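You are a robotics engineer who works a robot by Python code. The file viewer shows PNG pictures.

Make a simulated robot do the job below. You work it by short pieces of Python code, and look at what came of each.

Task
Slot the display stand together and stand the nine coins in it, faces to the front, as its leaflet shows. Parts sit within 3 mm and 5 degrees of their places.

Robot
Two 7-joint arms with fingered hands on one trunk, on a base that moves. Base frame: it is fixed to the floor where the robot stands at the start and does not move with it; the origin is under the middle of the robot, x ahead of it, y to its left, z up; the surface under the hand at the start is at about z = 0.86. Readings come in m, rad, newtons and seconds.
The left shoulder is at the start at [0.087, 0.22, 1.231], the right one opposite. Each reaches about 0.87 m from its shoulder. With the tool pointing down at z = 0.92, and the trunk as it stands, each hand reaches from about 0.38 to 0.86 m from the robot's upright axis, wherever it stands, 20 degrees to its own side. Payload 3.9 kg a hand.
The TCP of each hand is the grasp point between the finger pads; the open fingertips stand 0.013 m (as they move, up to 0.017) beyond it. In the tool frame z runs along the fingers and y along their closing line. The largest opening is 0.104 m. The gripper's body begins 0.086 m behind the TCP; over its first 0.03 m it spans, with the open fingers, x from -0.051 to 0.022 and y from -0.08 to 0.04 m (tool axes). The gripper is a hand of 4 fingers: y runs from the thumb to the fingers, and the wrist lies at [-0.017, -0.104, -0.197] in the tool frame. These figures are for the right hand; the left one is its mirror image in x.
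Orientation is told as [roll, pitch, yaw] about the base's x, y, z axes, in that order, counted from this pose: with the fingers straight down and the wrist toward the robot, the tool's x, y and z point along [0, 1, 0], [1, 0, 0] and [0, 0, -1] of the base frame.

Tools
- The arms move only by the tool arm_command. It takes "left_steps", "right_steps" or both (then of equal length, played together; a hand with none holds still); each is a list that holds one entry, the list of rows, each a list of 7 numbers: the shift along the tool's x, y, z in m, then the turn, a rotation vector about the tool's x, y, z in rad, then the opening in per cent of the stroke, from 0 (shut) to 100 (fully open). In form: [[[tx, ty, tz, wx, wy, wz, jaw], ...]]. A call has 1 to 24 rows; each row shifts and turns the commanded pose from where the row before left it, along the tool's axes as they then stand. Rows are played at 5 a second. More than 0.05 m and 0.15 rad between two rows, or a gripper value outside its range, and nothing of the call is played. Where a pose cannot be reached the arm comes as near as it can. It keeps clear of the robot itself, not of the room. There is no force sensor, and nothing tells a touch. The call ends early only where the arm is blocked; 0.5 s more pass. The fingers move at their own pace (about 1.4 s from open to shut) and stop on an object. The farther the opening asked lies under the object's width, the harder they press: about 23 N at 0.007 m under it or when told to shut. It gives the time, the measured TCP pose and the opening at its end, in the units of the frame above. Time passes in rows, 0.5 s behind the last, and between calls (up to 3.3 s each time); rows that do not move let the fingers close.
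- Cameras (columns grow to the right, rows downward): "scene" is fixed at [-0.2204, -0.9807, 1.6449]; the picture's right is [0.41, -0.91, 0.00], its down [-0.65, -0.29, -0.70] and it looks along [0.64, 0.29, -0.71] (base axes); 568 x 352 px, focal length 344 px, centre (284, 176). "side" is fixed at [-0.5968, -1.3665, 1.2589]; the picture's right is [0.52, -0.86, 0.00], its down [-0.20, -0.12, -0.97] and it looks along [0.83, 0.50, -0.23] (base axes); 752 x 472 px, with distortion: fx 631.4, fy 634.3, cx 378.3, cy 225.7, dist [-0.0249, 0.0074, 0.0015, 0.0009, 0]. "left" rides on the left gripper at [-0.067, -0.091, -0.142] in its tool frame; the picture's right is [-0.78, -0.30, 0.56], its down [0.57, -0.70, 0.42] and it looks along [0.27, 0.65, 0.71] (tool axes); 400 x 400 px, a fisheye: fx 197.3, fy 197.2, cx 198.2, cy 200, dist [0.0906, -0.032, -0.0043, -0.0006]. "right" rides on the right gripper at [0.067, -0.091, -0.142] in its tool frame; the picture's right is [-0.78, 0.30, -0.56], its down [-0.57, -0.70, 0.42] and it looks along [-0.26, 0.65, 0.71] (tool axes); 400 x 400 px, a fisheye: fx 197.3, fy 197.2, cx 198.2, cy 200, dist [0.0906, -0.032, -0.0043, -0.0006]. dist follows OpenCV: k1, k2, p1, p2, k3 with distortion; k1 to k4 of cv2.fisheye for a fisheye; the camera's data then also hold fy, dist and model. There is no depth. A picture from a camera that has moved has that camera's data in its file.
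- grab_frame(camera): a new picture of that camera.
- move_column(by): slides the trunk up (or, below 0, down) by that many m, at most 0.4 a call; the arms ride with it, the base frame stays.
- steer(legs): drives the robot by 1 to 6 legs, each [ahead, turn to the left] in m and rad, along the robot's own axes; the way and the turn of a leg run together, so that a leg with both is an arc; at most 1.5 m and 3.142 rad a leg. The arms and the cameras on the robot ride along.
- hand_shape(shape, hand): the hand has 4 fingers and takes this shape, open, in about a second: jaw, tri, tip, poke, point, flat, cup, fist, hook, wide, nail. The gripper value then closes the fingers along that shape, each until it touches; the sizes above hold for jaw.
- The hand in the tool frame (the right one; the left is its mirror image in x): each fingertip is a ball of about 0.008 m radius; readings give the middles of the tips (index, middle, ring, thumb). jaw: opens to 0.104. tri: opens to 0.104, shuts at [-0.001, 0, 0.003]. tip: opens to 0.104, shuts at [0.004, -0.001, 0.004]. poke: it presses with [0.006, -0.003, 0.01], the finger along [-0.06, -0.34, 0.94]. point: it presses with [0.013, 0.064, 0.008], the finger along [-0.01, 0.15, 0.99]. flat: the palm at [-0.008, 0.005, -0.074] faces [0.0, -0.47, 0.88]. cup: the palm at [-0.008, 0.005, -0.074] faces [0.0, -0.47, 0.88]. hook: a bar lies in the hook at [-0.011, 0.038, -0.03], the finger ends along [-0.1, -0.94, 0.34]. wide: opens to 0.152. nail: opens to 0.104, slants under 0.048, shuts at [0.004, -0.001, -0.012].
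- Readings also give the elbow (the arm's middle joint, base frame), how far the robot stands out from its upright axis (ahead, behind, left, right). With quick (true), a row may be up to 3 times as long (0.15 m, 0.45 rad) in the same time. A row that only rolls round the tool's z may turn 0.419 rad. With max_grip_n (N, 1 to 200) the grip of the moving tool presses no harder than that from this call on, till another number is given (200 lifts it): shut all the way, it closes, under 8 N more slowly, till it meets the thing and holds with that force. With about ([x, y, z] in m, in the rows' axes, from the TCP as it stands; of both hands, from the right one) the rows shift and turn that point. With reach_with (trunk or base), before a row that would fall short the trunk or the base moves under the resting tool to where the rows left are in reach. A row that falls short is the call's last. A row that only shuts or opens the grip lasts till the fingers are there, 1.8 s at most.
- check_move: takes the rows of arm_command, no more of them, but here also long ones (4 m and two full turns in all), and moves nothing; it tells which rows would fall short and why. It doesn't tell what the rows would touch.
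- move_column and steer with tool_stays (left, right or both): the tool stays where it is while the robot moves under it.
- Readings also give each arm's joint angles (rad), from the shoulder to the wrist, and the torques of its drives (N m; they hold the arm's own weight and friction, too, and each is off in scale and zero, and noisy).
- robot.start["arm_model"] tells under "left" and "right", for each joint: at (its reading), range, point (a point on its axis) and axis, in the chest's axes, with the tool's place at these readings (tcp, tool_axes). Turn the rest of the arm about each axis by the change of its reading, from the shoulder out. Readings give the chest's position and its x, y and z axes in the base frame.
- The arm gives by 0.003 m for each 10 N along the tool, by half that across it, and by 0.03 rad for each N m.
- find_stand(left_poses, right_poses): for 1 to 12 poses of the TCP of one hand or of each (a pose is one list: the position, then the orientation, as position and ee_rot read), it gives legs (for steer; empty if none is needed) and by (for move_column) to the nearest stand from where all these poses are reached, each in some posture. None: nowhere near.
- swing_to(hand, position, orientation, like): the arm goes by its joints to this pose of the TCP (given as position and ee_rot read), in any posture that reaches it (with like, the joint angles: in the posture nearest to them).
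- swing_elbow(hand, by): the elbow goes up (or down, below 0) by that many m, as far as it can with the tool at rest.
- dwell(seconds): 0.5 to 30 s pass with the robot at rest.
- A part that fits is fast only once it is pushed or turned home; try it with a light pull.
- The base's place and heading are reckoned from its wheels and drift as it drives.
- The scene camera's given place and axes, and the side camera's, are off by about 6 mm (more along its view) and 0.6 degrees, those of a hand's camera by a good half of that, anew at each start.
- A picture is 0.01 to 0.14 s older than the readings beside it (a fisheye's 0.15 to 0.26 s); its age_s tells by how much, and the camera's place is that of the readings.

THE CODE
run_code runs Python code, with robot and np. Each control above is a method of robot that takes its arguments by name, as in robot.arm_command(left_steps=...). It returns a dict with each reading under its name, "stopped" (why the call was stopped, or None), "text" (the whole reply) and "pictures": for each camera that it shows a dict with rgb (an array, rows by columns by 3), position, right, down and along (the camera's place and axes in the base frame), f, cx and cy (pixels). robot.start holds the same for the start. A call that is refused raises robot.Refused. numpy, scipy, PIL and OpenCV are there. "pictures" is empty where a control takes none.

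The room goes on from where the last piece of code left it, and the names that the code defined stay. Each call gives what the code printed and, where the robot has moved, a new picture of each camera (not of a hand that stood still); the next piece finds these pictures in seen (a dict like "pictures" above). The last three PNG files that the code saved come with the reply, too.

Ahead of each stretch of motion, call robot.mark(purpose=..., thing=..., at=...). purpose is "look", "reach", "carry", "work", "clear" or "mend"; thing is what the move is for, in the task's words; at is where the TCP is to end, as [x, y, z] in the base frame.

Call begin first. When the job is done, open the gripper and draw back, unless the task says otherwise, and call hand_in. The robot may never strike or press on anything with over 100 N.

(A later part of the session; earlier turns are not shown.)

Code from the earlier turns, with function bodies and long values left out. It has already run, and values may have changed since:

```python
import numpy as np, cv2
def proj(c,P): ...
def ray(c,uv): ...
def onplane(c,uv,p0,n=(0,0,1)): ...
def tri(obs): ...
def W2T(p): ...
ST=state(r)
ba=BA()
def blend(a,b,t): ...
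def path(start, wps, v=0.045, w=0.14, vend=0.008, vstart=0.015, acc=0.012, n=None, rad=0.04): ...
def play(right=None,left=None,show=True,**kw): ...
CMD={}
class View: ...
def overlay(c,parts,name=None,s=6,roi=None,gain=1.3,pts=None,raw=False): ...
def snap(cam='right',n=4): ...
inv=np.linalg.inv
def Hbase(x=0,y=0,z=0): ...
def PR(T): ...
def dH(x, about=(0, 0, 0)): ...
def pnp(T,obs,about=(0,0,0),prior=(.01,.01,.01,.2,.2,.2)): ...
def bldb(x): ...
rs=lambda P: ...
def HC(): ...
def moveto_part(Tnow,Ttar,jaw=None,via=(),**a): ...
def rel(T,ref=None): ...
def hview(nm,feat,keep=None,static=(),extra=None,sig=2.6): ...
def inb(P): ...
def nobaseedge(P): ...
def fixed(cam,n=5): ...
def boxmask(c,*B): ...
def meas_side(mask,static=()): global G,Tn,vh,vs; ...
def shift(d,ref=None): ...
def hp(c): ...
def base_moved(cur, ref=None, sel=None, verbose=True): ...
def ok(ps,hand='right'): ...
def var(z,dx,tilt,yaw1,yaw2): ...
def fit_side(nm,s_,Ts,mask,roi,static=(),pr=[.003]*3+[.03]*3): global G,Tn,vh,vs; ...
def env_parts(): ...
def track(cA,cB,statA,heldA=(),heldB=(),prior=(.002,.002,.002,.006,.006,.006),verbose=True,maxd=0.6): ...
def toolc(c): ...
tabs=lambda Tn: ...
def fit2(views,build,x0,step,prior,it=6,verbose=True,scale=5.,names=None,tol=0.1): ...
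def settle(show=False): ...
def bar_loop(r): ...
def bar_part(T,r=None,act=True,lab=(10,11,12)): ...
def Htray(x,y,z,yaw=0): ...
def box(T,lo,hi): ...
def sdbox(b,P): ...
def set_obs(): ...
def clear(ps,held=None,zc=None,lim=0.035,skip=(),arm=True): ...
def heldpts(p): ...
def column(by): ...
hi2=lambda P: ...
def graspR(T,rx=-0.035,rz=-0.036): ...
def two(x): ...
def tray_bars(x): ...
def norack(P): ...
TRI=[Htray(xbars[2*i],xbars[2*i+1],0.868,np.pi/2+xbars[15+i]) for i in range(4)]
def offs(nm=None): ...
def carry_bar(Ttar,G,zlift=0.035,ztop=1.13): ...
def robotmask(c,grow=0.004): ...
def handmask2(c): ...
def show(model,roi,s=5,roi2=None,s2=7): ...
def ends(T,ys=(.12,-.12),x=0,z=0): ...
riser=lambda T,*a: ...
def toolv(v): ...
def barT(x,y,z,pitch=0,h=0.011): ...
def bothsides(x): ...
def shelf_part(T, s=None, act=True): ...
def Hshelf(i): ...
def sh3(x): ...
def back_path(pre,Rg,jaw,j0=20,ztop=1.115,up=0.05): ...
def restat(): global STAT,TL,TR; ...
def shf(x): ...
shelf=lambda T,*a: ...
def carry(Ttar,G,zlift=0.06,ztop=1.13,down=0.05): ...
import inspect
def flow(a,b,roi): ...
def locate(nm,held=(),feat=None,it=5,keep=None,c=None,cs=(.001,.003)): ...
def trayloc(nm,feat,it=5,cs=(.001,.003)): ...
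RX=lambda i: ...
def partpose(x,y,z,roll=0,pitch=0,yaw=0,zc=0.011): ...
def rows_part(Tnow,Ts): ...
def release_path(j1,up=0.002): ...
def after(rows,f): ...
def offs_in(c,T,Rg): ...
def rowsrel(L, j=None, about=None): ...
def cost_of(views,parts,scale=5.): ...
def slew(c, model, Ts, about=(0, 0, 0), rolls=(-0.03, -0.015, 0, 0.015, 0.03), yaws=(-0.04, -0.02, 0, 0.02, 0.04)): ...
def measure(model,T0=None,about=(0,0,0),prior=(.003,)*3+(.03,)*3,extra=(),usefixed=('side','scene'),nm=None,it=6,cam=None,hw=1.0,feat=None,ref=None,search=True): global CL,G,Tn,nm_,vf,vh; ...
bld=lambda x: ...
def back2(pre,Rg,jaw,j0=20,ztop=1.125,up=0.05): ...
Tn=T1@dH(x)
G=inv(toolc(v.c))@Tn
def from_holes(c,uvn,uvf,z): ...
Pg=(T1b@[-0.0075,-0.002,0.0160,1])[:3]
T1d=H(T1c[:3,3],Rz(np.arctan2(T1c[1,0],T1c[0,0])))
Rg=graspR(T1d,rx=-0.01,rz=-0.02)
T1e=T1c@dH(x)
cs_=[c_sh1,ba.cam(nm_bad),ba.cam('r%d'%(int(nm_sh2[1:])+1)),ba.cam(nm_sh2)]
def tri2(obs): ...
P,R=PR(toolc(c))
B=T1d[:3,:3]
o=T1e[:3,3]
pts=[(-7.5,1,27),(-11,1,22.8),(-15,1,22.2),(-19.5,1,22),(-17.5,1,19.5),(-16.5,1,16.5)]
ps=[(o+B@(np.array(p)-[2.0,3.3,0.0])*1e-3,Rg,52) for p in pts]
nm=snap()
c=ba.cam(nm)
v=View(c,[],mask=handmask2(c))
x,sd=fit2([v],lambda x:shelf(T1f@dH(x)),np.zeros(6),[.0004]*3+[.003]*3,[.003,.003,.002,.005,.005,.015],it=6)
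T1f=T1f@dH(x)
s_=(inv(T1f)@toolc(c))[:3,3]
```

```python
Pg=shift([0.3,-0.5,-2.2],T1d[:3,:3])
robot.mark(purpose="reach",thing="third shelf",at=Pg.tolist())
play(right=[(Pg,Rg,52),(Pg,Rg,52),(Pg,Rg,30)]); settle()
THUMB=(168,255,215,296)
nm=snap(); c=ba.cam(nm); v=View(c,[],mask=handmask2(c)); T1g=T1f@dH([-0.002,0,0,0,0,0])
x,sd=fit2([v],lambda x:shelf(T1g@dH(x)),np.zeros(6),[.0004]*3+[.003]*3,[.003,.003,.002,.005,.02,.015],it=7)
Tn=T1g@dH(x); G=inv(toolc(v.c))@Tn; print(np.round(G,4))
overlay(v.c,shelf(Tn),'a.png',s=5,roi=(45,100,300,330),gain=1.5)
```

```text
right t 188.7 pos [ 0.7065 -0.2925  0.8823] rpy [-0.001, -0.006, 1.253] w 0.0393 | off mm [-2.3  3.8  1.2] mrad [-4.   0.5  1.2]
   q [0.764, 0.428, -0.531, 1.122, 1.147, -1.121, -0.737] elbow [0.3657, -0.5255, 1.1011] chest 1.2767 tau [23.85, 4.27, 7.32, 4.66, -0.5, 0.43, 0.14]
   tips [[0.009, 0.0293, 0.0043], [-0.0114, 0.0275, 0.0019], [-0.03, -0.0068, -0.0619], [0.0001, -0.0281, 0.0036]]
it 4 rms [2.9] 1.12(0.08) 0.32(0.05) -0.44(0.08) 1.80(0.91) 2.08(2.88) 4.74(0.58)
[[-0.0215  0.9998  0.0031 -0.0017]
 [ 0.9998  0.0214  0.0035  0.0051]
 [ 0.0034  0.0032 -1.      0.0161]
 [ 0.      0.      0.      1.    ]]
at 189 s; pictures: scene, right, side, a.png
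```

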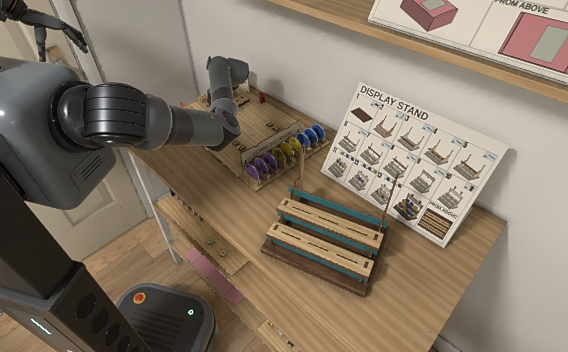

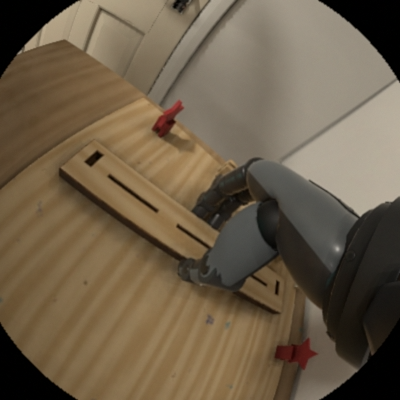

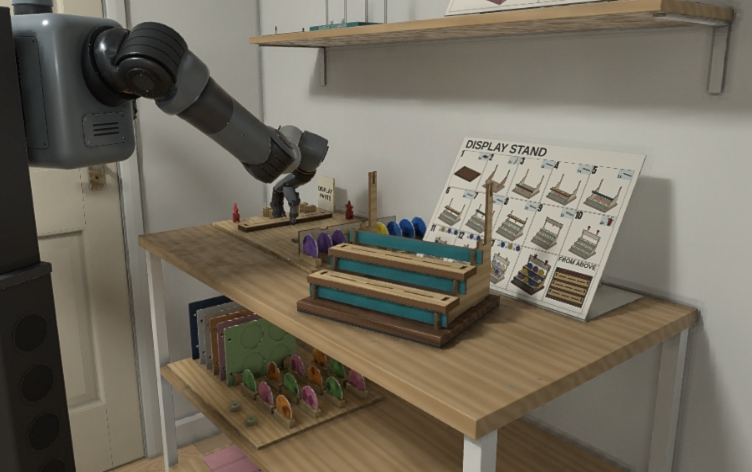

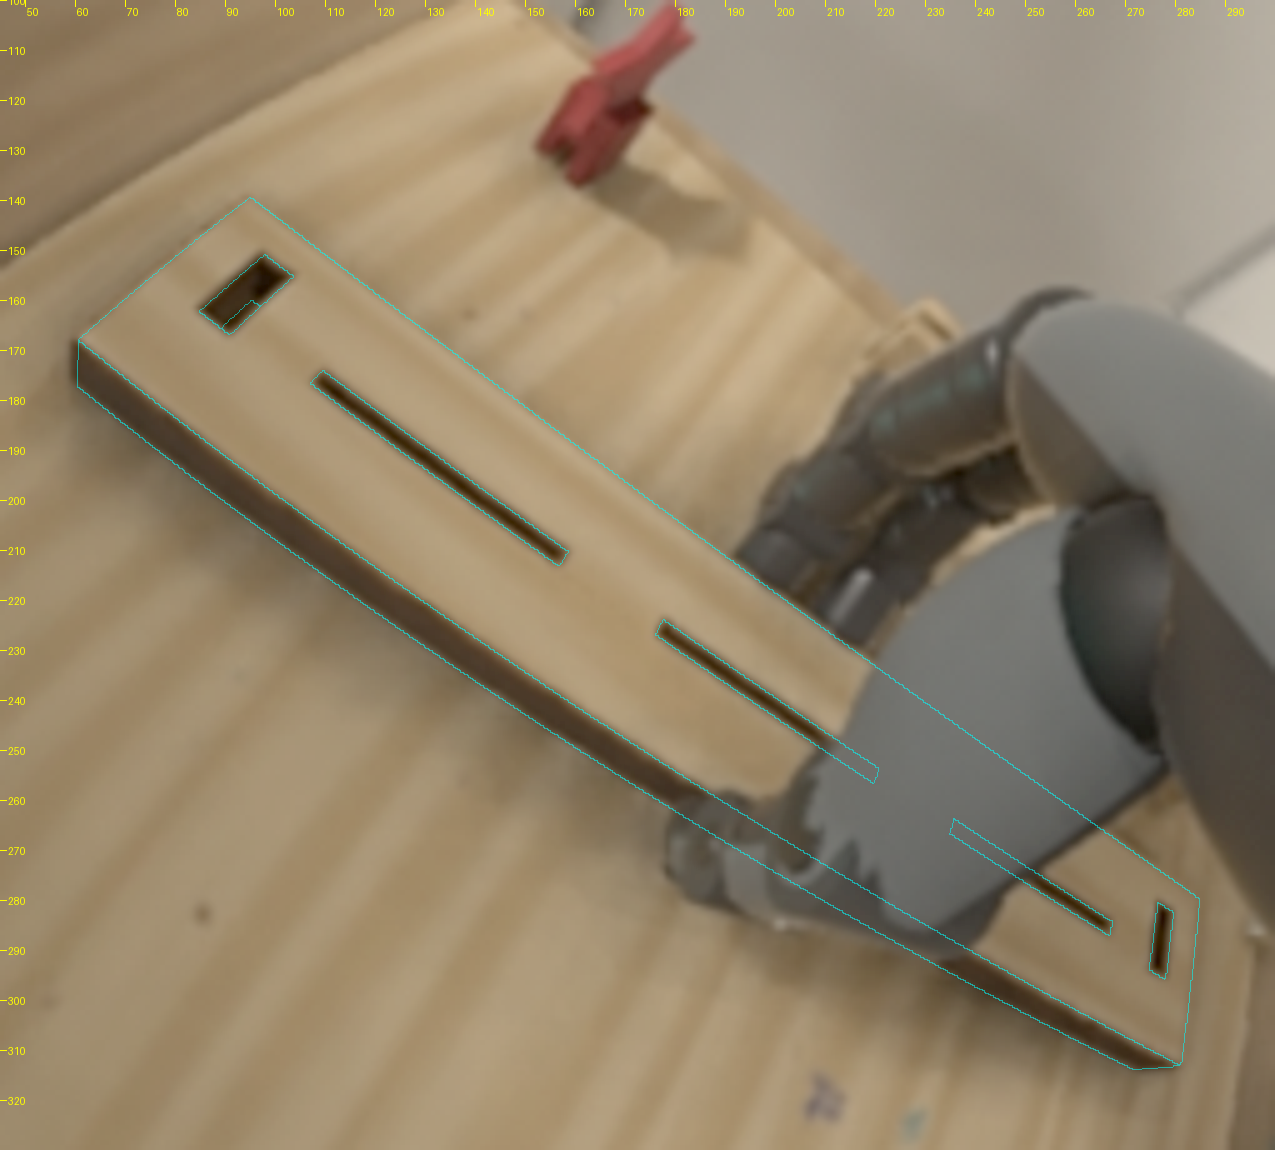

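```python
def carry3(Ttar,G,zlift=0.06,ztop=1.14,front=0.02,down=0.04,via=(0.47,-0.65)):
    P0,R0_,j=CMD['right']; Ph,Rh=PR(Ttar@inv(G)); mid=lambda t:blend((P0,R0_,0),(Ph,Rh,0),t)[1]; fx=Hbase()[:3,0]
    a=P0+(np.array([via[0],via[1],0])-P0)*0.47; a[2]=max(1.04,P0[2]+zlift+0.03)
    w=[(P0+[0,0,zlift],R0_,j,0.025,0.03)] if zlift else []
    return w+[(a,mid(0.2),j,None,0.06),(np.array([via[0],via[1],ztop-0.005]),mid(0.55),j,None,0.07),(np.array([0.345,-0.80,ztop]),mid(0.95),j,None,0.07),(Ph+[0,0,down]-fx*front,Rh,j,None,0.04),(Ph,Rh,j,0.022)]
Tt_=Hbase(0.056,-0.0010,0.0972+0.011+0.006)
ps=path(CMD['right'],carry3(Tt_,G,front=0.018))
clear(ps,heldpts(shelf(G)[0]))
C0=CMD['right']
Rh_=graspR(TRI[3],rx=-0.06); Ph_=(TRI[3]@[0,0,0.045,1])[:3]
for zc in(1.276,1.355):
    CMD['right']=ps[-1]; p2=path(CMD['right'],back_path(Ph_+[0,0,.04],Rh_,16,j0=50,ztop=1.125)+[(Ph_,Rh_,16)]); 
    try: clear(p2,zc=zc)
    finally: CMD['right']=C0
```

```text
rows 22 near: {'hand/table': (15, 1), 'hand/racks': (26, 1), 'part/table': (10, 1), 'part/sign': (29, 1), 'part/star2': (24, 3), 'wrist/wallshelf': (26, 9), 'part/postL': (10, 22), 'part/postR': (10, 22), 'part/step3L': (6, 22), 'part/step3R': (6, 22), 'part/riser3': (17, 22), 'hand/riser3': (23, 22)}
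   min wrist-shoulder 0.348 max 0.61
rows 16 near: {'hand/riser3': (29, 1), 'hand/postL': (33, 5), 'wrist/wallshelf': (17, 11), 'hand/coins': (-7, 16), 'hand/header': (10, 16), 'arm/postL': (6, 16)}
   min wrist-shoulder 0.359 max 0.525
rows 16 near: {'hand/riser3': (29, 1), 'hand/postL': (33, 5), 'wrist/wallshelf': (17, 11), 'hand/coins': (-7, 16), 'hand/header': (10, 16), 'arm/postL': (26, 16)}
   min wrist-shoulder 0.361 max 0.557
at 189 s; pictures: none, as the robot has not moved
```

```python
robot.mark(purpose="carry",thing="third shelf",at=PR(Tt_@inv(G))[0].tolist())
column(0.09)
ps=path(CMD['right'],carry3(Tt_,G,zlift=0,front=0.018))
clear(ps,heldpts(shelf(G)[0]))
c=robot.grab_frame(camera='right')['pictures']['right']
print(ST['right_width'])
assert ST['right_width']>0.035
play(right=ps); settle()
x=measure(shelf); print(ends(Tn))
show(shelf,[(45,125,145,225),(220,250,305,335)],7.5,(315,180,500,305))
```

```text
right t 190.8 pos [ 0.7063 -0.2922  0.9703] rpy [-0.001, -0.006, 1.253] w 0.039 | off mm [-2.5  4.1 -0.8] mrad [-4.   0.5  1.2]
   q [0.766, 0.436, -0.538, 1.127, 1.155, -1.121, -0.731] elbow [0.3632, -0.5313, 1.1946] chest 1.3613 tau [24.27, 4.93, 8.26, 4.87, -0.3, 0.51, 0.15]
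   tips [[0.009, 0.0293, 0.0043], [-0.0114, 0.0275, 0.0019], [-0.03, -0.0052, -0.0638], [0.0001, -0.0281, 0.0036]]
rows 20 near: {'part/sign': (34, 1), 'wrist/wallshelf': (25, 7), 'part/postL': (10, 20), 'part/postR': (10, 20), 'part/step3L': (6, 20), 'part/step3R': (6, 20), 'part/riser3': (17, 20), 'hand/riser3': (23, 20)}
   min wrist-shoulder 0.346 max 0.605
0.039
right t 195.2 pos [ 0.366  -0.8556  1.0095] rpy [0.004, -0.004, -0.027] w 0.0389 | off mm [-1.9  1.2  0.6] mrad [ 0.9 -0.5  4.8]
   q [-0.654, 0.508, 0.815, 1.997, 1.093, -1.183, -0.405] elbow [-0.0263, -0.6588, 1.1666] chest 1.3621 tau [-2.81, 10.66, 10.0, 4.76, -0.57, 0.78, 0.12]
   tips [[0.009, 0.0293, 0.0043], [-0.0114, 0.0275, 0.0019], [-0.03, -0.0038, -0.065], [0.0001, -0.0281, 0.0036]]
slew 15 -5
it 5 rms [3.1] 
   cam [-0.9 -0.1 -0.9  3.2  4.3  0.9]
pred [ 53.09   1.36 116.64  14.12  -6.57  -0.89] tool-reading [-0.8  1.   0.2]
it 4 rms [3.0, 5.2, 4.2] -0.08(0.05) -0.21(0.05) -0.19(0.05) 2.47(0.55) 1.46(1.95) 0.91(0.47)
pose [ 53.01   1.15 116.46  16.58  -5.12   0.04]
[[53.0, 121.1, 118.4], [53.0, -118.8, 114.5]]
at 196 s; pictures: scene, right, left, side, a.png, b.png
```

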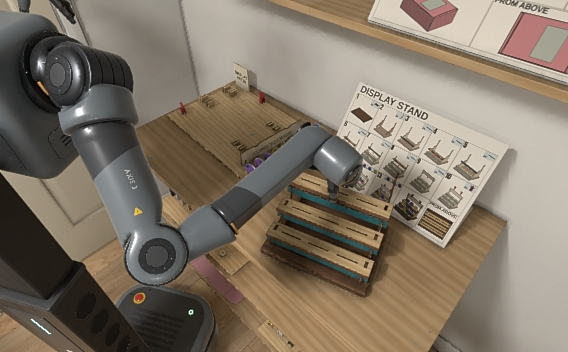

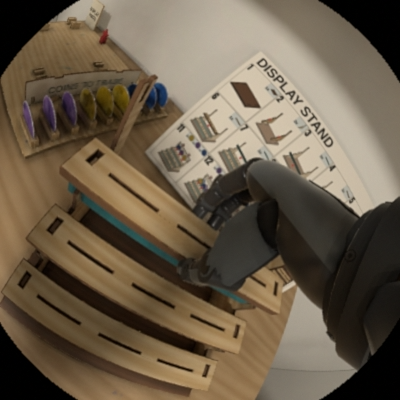

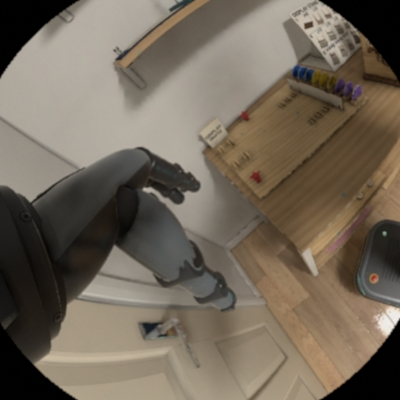

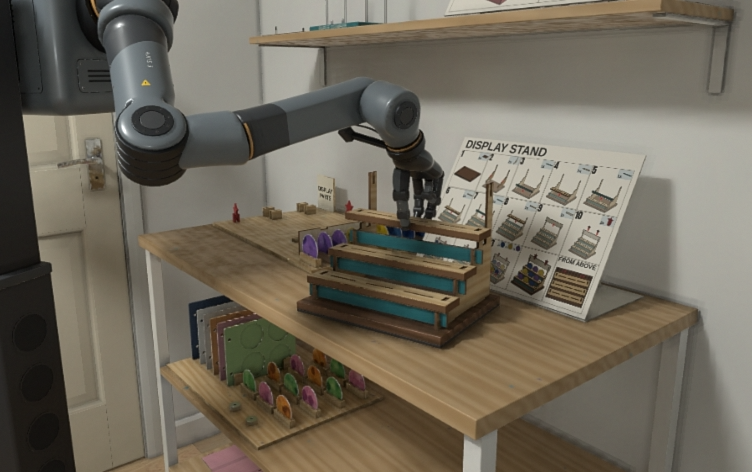

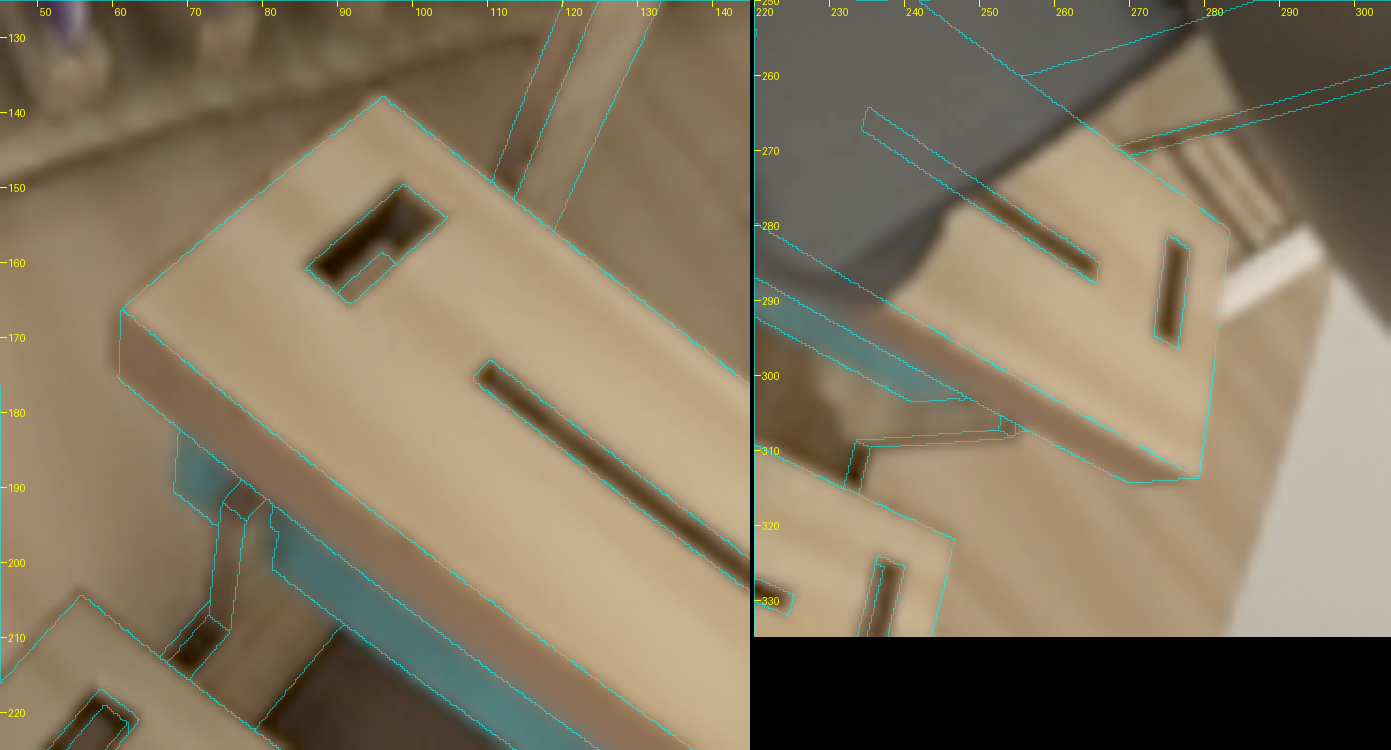

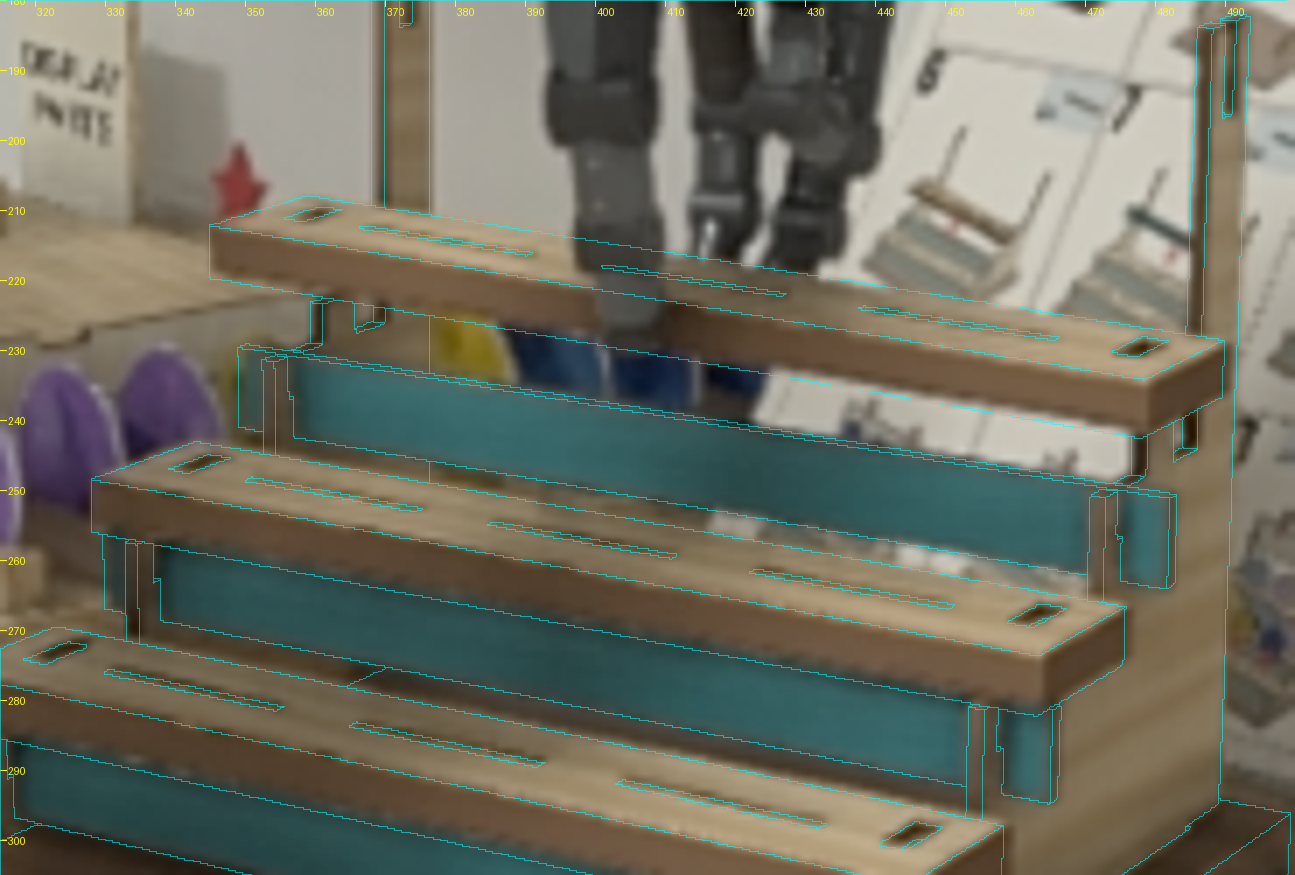

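```python
ps=moveto_part(Tn,Hbase(0.0593,-0.0002,0.1098),n=3)
robot.mark(purpose="carry",thing="third shelf",at=ps[-1][0].tolist())
play(right=ps); settle()
x=measure(shelf,ref=CL); print(ends(Tn))
show(shelf,[(45,125,145,225),(220,250,305,335)],7.5)
```

```text
right t 196.8 pos [ 0.3711 -0.8553  1.0016] rpy [-0.008, 0.001, -0.028] w 0.0389 | off mm [-3.1  3.  -0.7] mrad [ 5.4 -1.2  3.9]
   q [-0.639, 0.513, 0.791, 1.983, 1.063, -1.168, -0.4] elbow [-0.0146, -0.6588, 1.166] chest 1.3621 tau [-1.67, 10.35, 9.68, 4.62, -0.62, 0.8, 0.13]
   tips [[0.009, 0.0293, 0.0043], [-0.0114, 0.0275, 0.0019], [-0.03, -0.0038, -0.065], [0.0001, -0.0281, 0.0036]]
slew 0 0
track n 52962 corr 0.95 [ 0.53 -1.64 -0.07  4.77  4.36 -0.92] +- [0.02 0.01 0.01 0.1  0.12 0.07]
it 2 rms [3.1] 
   cam [ 0.1 -0.  -0.2  0.4  0.1  0.6]
pred [ 59.49   1.05 109.26   5.86  -1.27  -0.44] tool-reading [1.2 0.5 1.3]
it 1 rms [3.1, 5.1, 4.3] 0.00(0.05) -0.02(0.05) -0.03(0.05) -0.06(0.58) 0.49(1.96) -0.06(0.48)
pose [ 59.5    1.03 109.23   5.8   -0.78  -0.5 ]
[[59.6, 121.0, 109.9], [59.4, -119.0, 108.5]]
at 197 s; pictures: scene, right, side, a.png
```

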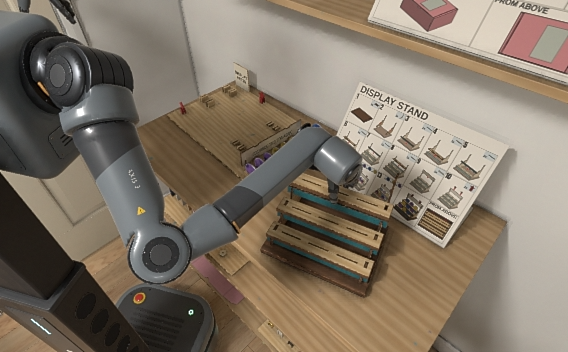

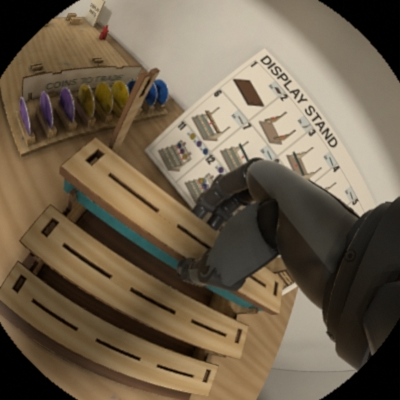

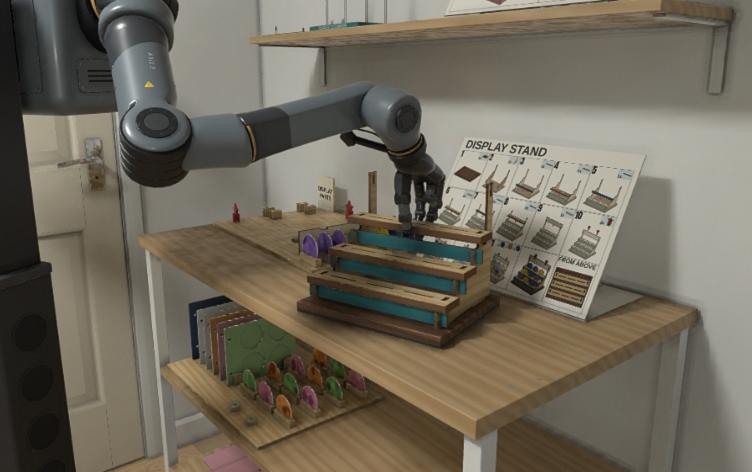

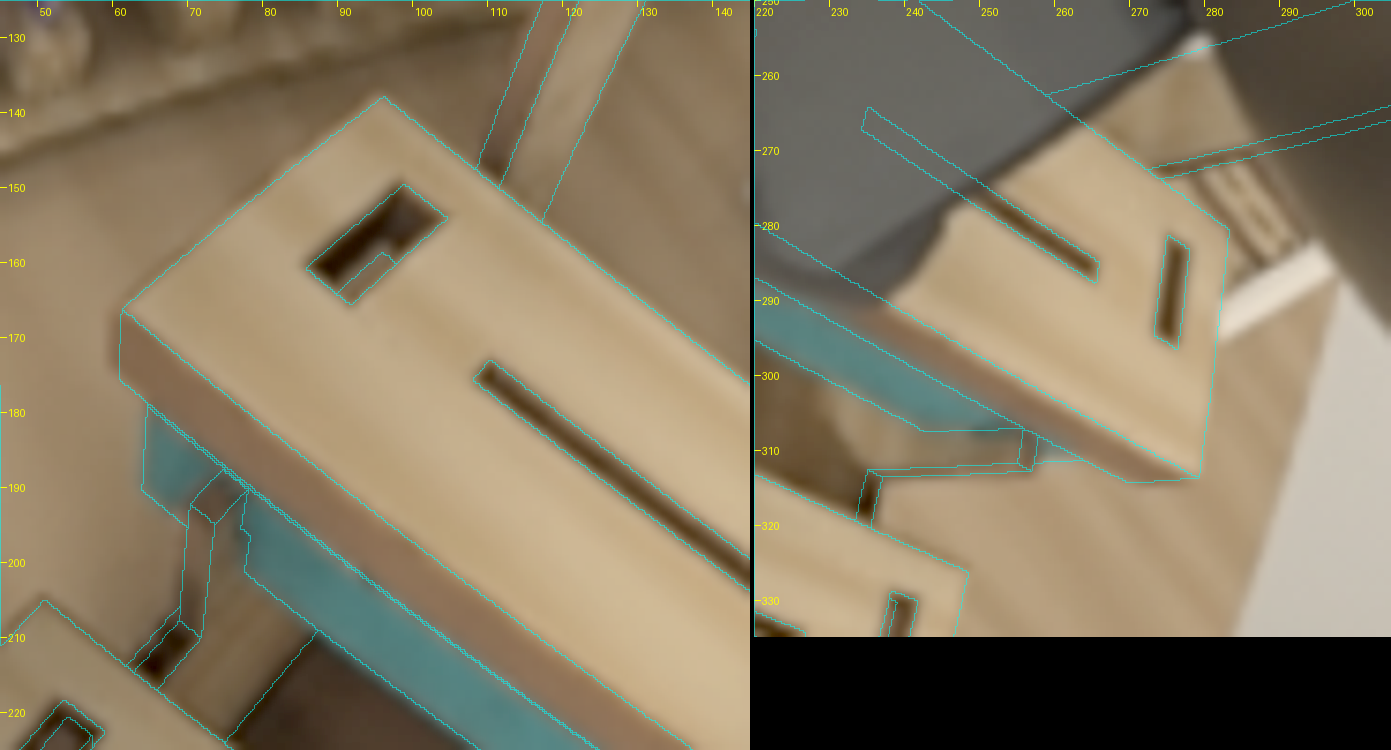

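```python
ps=rowsrel([(0.4,-1.4,0,-2,0,0),(0.4,-1.4,-2,-4,0,0),(0.4,-1.3,-5.5,-5,0,0)],about=Tn[:3,3])
robot.mark(purpose="carry",thing="third shelf",at=ps[-1][0].tolist())
play(right=ps); settle()
x=measure(shelf,ref=CL); print(ends(Tn))
show(shelf,[(45,125,145,225),(220,250,305,335)],7.5)
```

```text
right t 198.4 pos [ 0.3719 -0.8573  0.9976] rpy [-0.017, 0.003, -0.029] w 0.0385 | off mm [-2.6  2.2  0.8] mrad [1.4 0.9 2.9]
   q [-0.635, 0.511, 0.775, 1.974, 1.044, -1.155, -0.403] elbow [-0.0125, -0.6604, 1.166] chest 1.3623 tau [-0.21, 11.48, 9.43, 5.02, -0.41, 0.92, 0.19]
   tips [[0.0093, 0.0279, 0.0042], [-0.0114, 0.0275, 0.0019], [-0.03, -0.0038, -0.065], [0.0001, -0.0281, 0.0036]]
slew 25 0
track n 55126 corr 0.98 [-0.88 -0.93 -0.21  1.9   1.61  1.1 ] +- [0.02 0.01 0.01 0.09 0.11 0.06]
it 1 rms [3.1] 
   cam [ 0.   0.  -0.   0.  -0.   0.1]
pred [ 60.57   0.91 103.87  22.     1.2   -1.2 ] tool-reading [0.3 1.3 0.1]
it 4 rms [3.1, 5.0, 4.0] -0.29(0.05) -0.07(0.05) 0.02(0.05) 1.39(0.55) -0.60(1.93) -0.91(0.47)
pose [ 60.28   0.84 103.89  23.38   0.61  -2.12]
[[60.5, 120.8, 106.7], [60.0, -119.1, 101.1]]
at 199 s; pictures: scene, right, side, a.png
```

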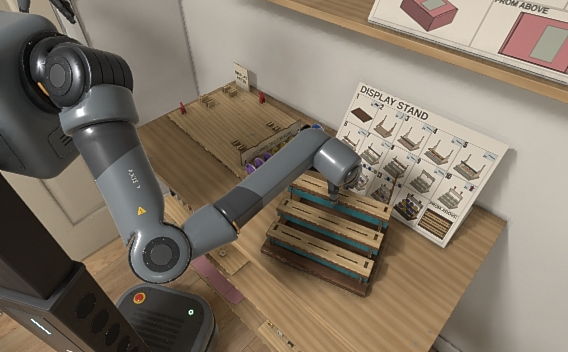

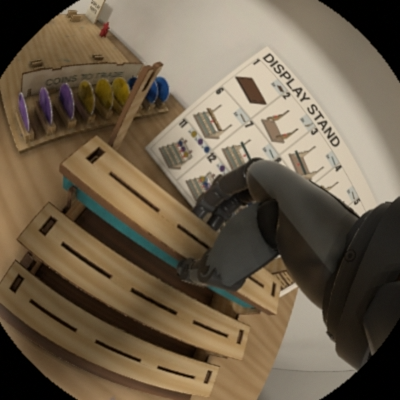

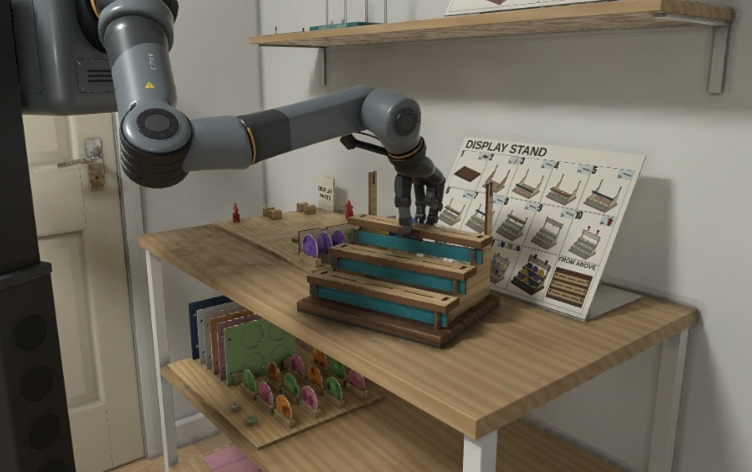

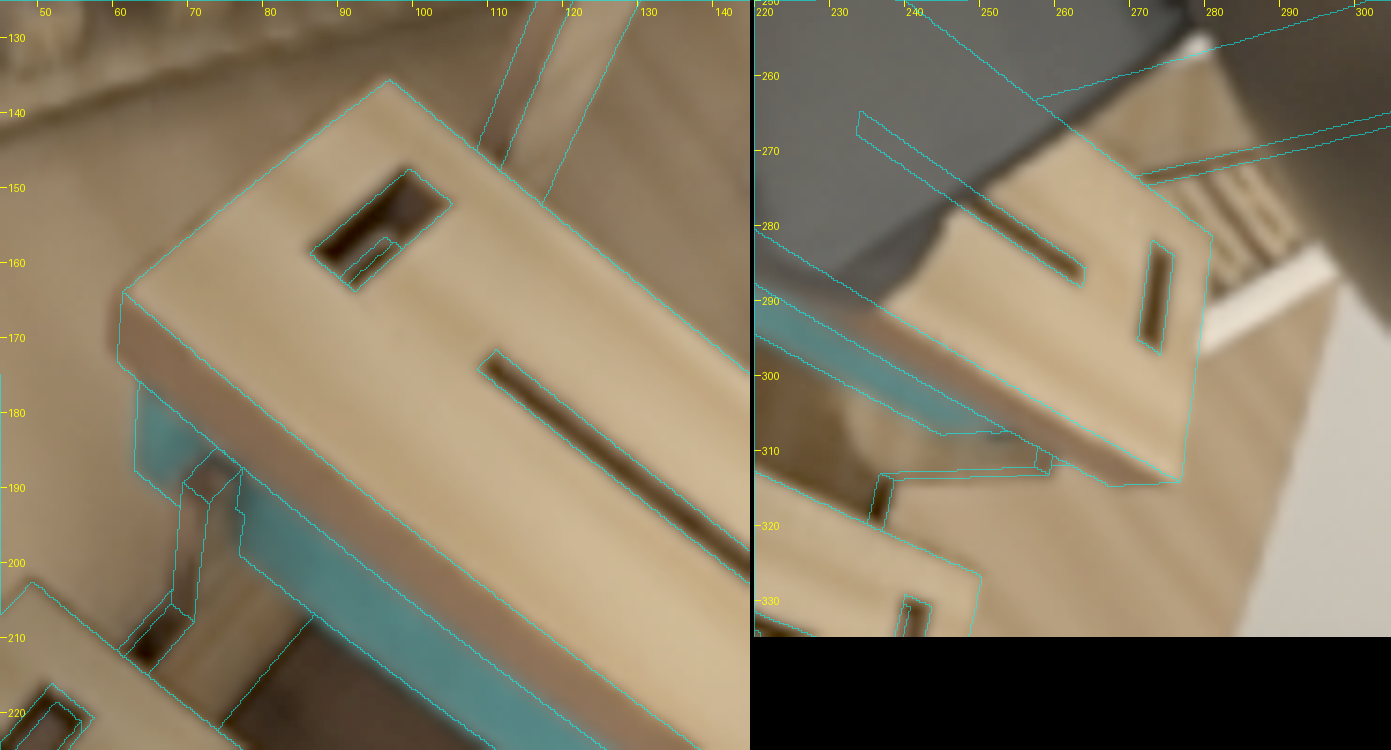

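```python
ps=rowsrel([(-0.3,-1.0,0,0,0,4),(-0.4,-1.4,-1.2,-2,0,7),(-0.3,-1.2,-3.2,-4,0,4)],about=Tn[:3,3])
robot.mark(purpose="carry",thing="third shelf",at=ps[-1][0].tolist())
play(right=ps); settle()
x=measure(shelf,ref=CL); print(ends(Tn))
show(shelf,[(45,125,145,225),(220,250,305,335)],7.5)
```

```text
right t 199.8 pos [ 0.372  -0.8582  0.9964] rpy [-0.017, 0.001, -0.028] w 0.0384 | off mm [-2.1  2.4  2.8] mrad [ 5.3 -1.3 -0.1]
   q [-0.635, 0.51, 0.777, 1.967, 1.049, -1.152, -0.412] elbow [-0.0129, -0.6596, 1.1637] chest 1.3623 tau [-1.46, 10.26, 9.71, 4.8, -0.69, 0.8, 0.16]
   tips [[0.0093, 0.0279, 0.0042], [-0.0114, 0.0275, 0.0019], [-0.03, -0.0038, -0.065], [0.0001, -0.0281, 0.0036]]
slew -20 0
track n 56278 corr 0.97 [-0.19 -0.73 -1.2   4.72  3.22  2.29] +- [0.02 0.01 0.01 0.09 0.12 0.07]
it 3 rms [3.2] 
   cam [-0.4 -0.1  0.4 -2.8 -2.2 -1.5]
pred [ 59.8   -0.84 101.39   2.18   3.82  -1.55] tool-reading [-0.   1.1  0.6]
it 2 rms [3.1, 4.8, 4.1] 0.06(0.05) -0.12(0.05) 0.01(0.05) -0.04(0.51) -1.28(1.90) 1.68(0.44)
pose [ 59.87  -0.96 101.39   2.14   2.55   0.12]
[[59.9, 119.0, 101.7], [59.9, -121.0, 101.1]]
at 200 s; pictures: scene, side, a.png
```

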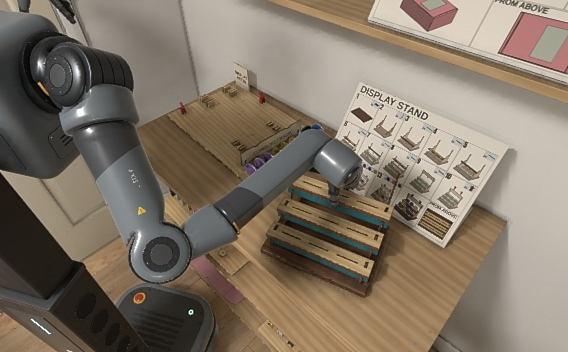

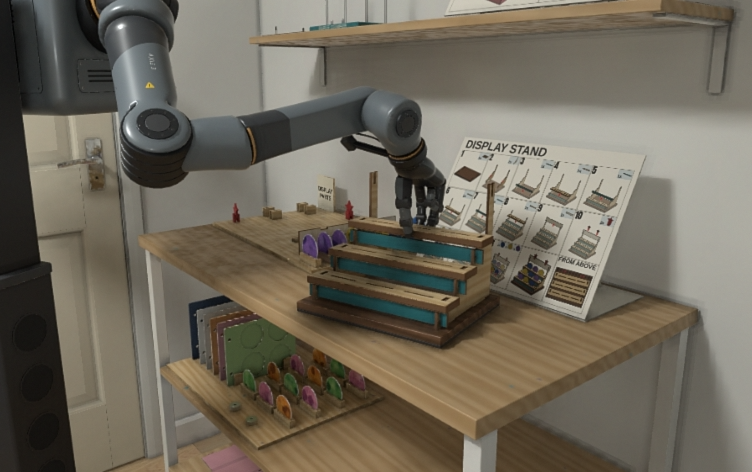

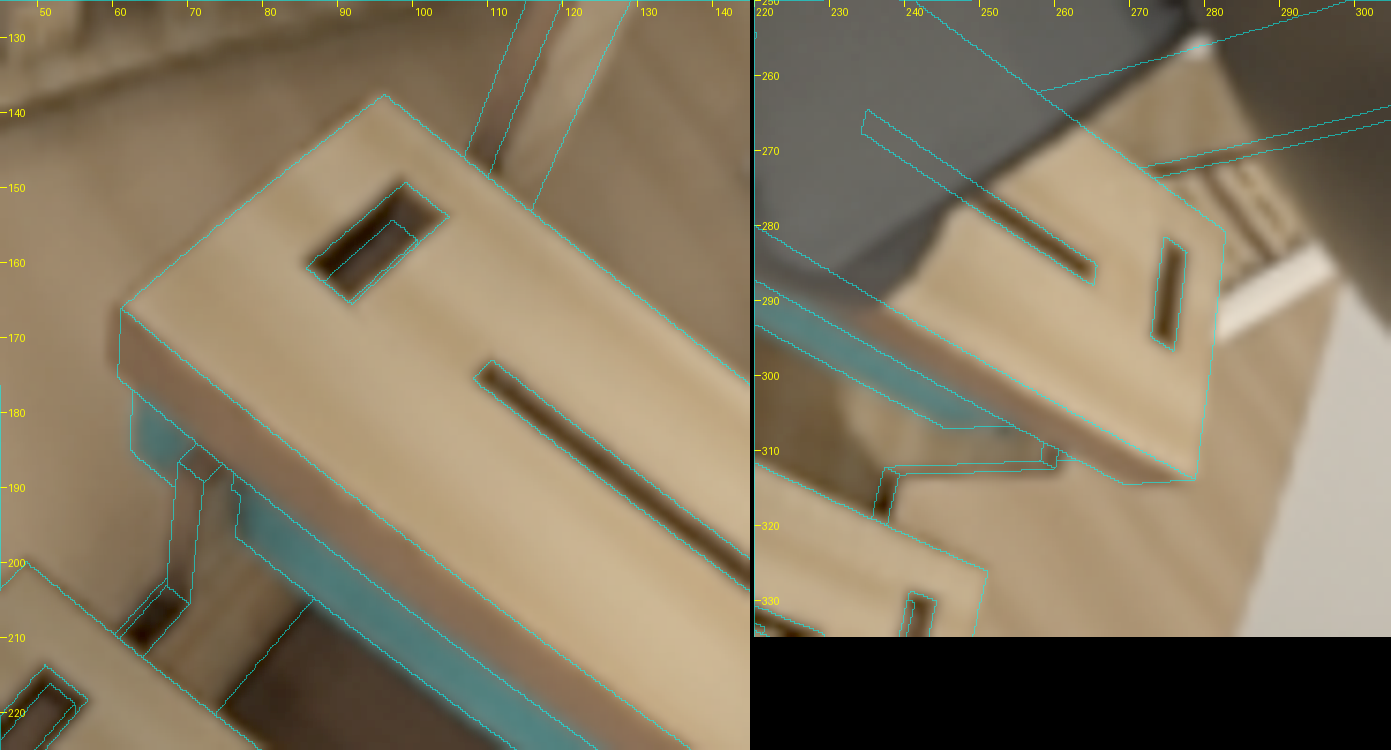

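```python
ps=rowsrel([(0,0.5,-2.8,-1,0,0),(0,0.8,-5.6,-2,0,0)],about=Tn[:3,3])
robot.mark(purpose="carry",thing="third shelf",at=ps[-1][0].tolist())
play(right=ps); settle()
x=measure(shelf,ref=CL); print(ends(Tn))
show(shelf,[(45,125,145,225),(220,250,305,335)],7.5,(315,180,500,305))
```

```text
right t 201.2 pos [ 0.3716 -0.8569  0.9916] rpy [-0.019, 0.0, -0.028] w 0.0386 | off mm [-2.6  2.9  3.6] mrad [ 5.3 -2.4 -0.1]
   q [-0.632, 0.506, 0.766, 1.96, 1.04, -1.141, -0.415] elbow [-0.0132, -0.6549, 1.161] chest 1.361 tau [-1.02, 10.57, 8.2, 4.38, -0.5, 0.71, 0.21]
   tips [[0.0093, 0.0279, 0.0042], [-0.0114, 0.0275, 0.0019], [-0.03, -0.0038, -0.065], [0.0001, -0.0281, 0.0036]]
slew 0 0
track n 56615 corr 0.97 [-0.31 -1.88  0.47  1.18 -0.29 -0.56] +- [0.02 0.01 0.01 0.09 0.12 0.07]
it 2 rms [3.0] 
   cam [ 0.2  0.1 -0.3  1.4  1.8  1. ]
pred [60.14 -0.07 97.23  1.59 -0.37 -0.04] tool-reading [1.4 1.  0.6]
it 2 rms [3.0, 4.7, 4.1] 0.09(0.05) 0.08(0.06) -0.03(0.05) -0.68(0.54) -3.71(1.97) 1.59(0.46)
pose [60.23  0.01 97.2   0.91 -4.08  1.55]
[[60.0, 120.0, 97.3], [60.4, -120.0, 97.1]]
at 202 s; pictures: scene, right, side, a.png, b.png
```

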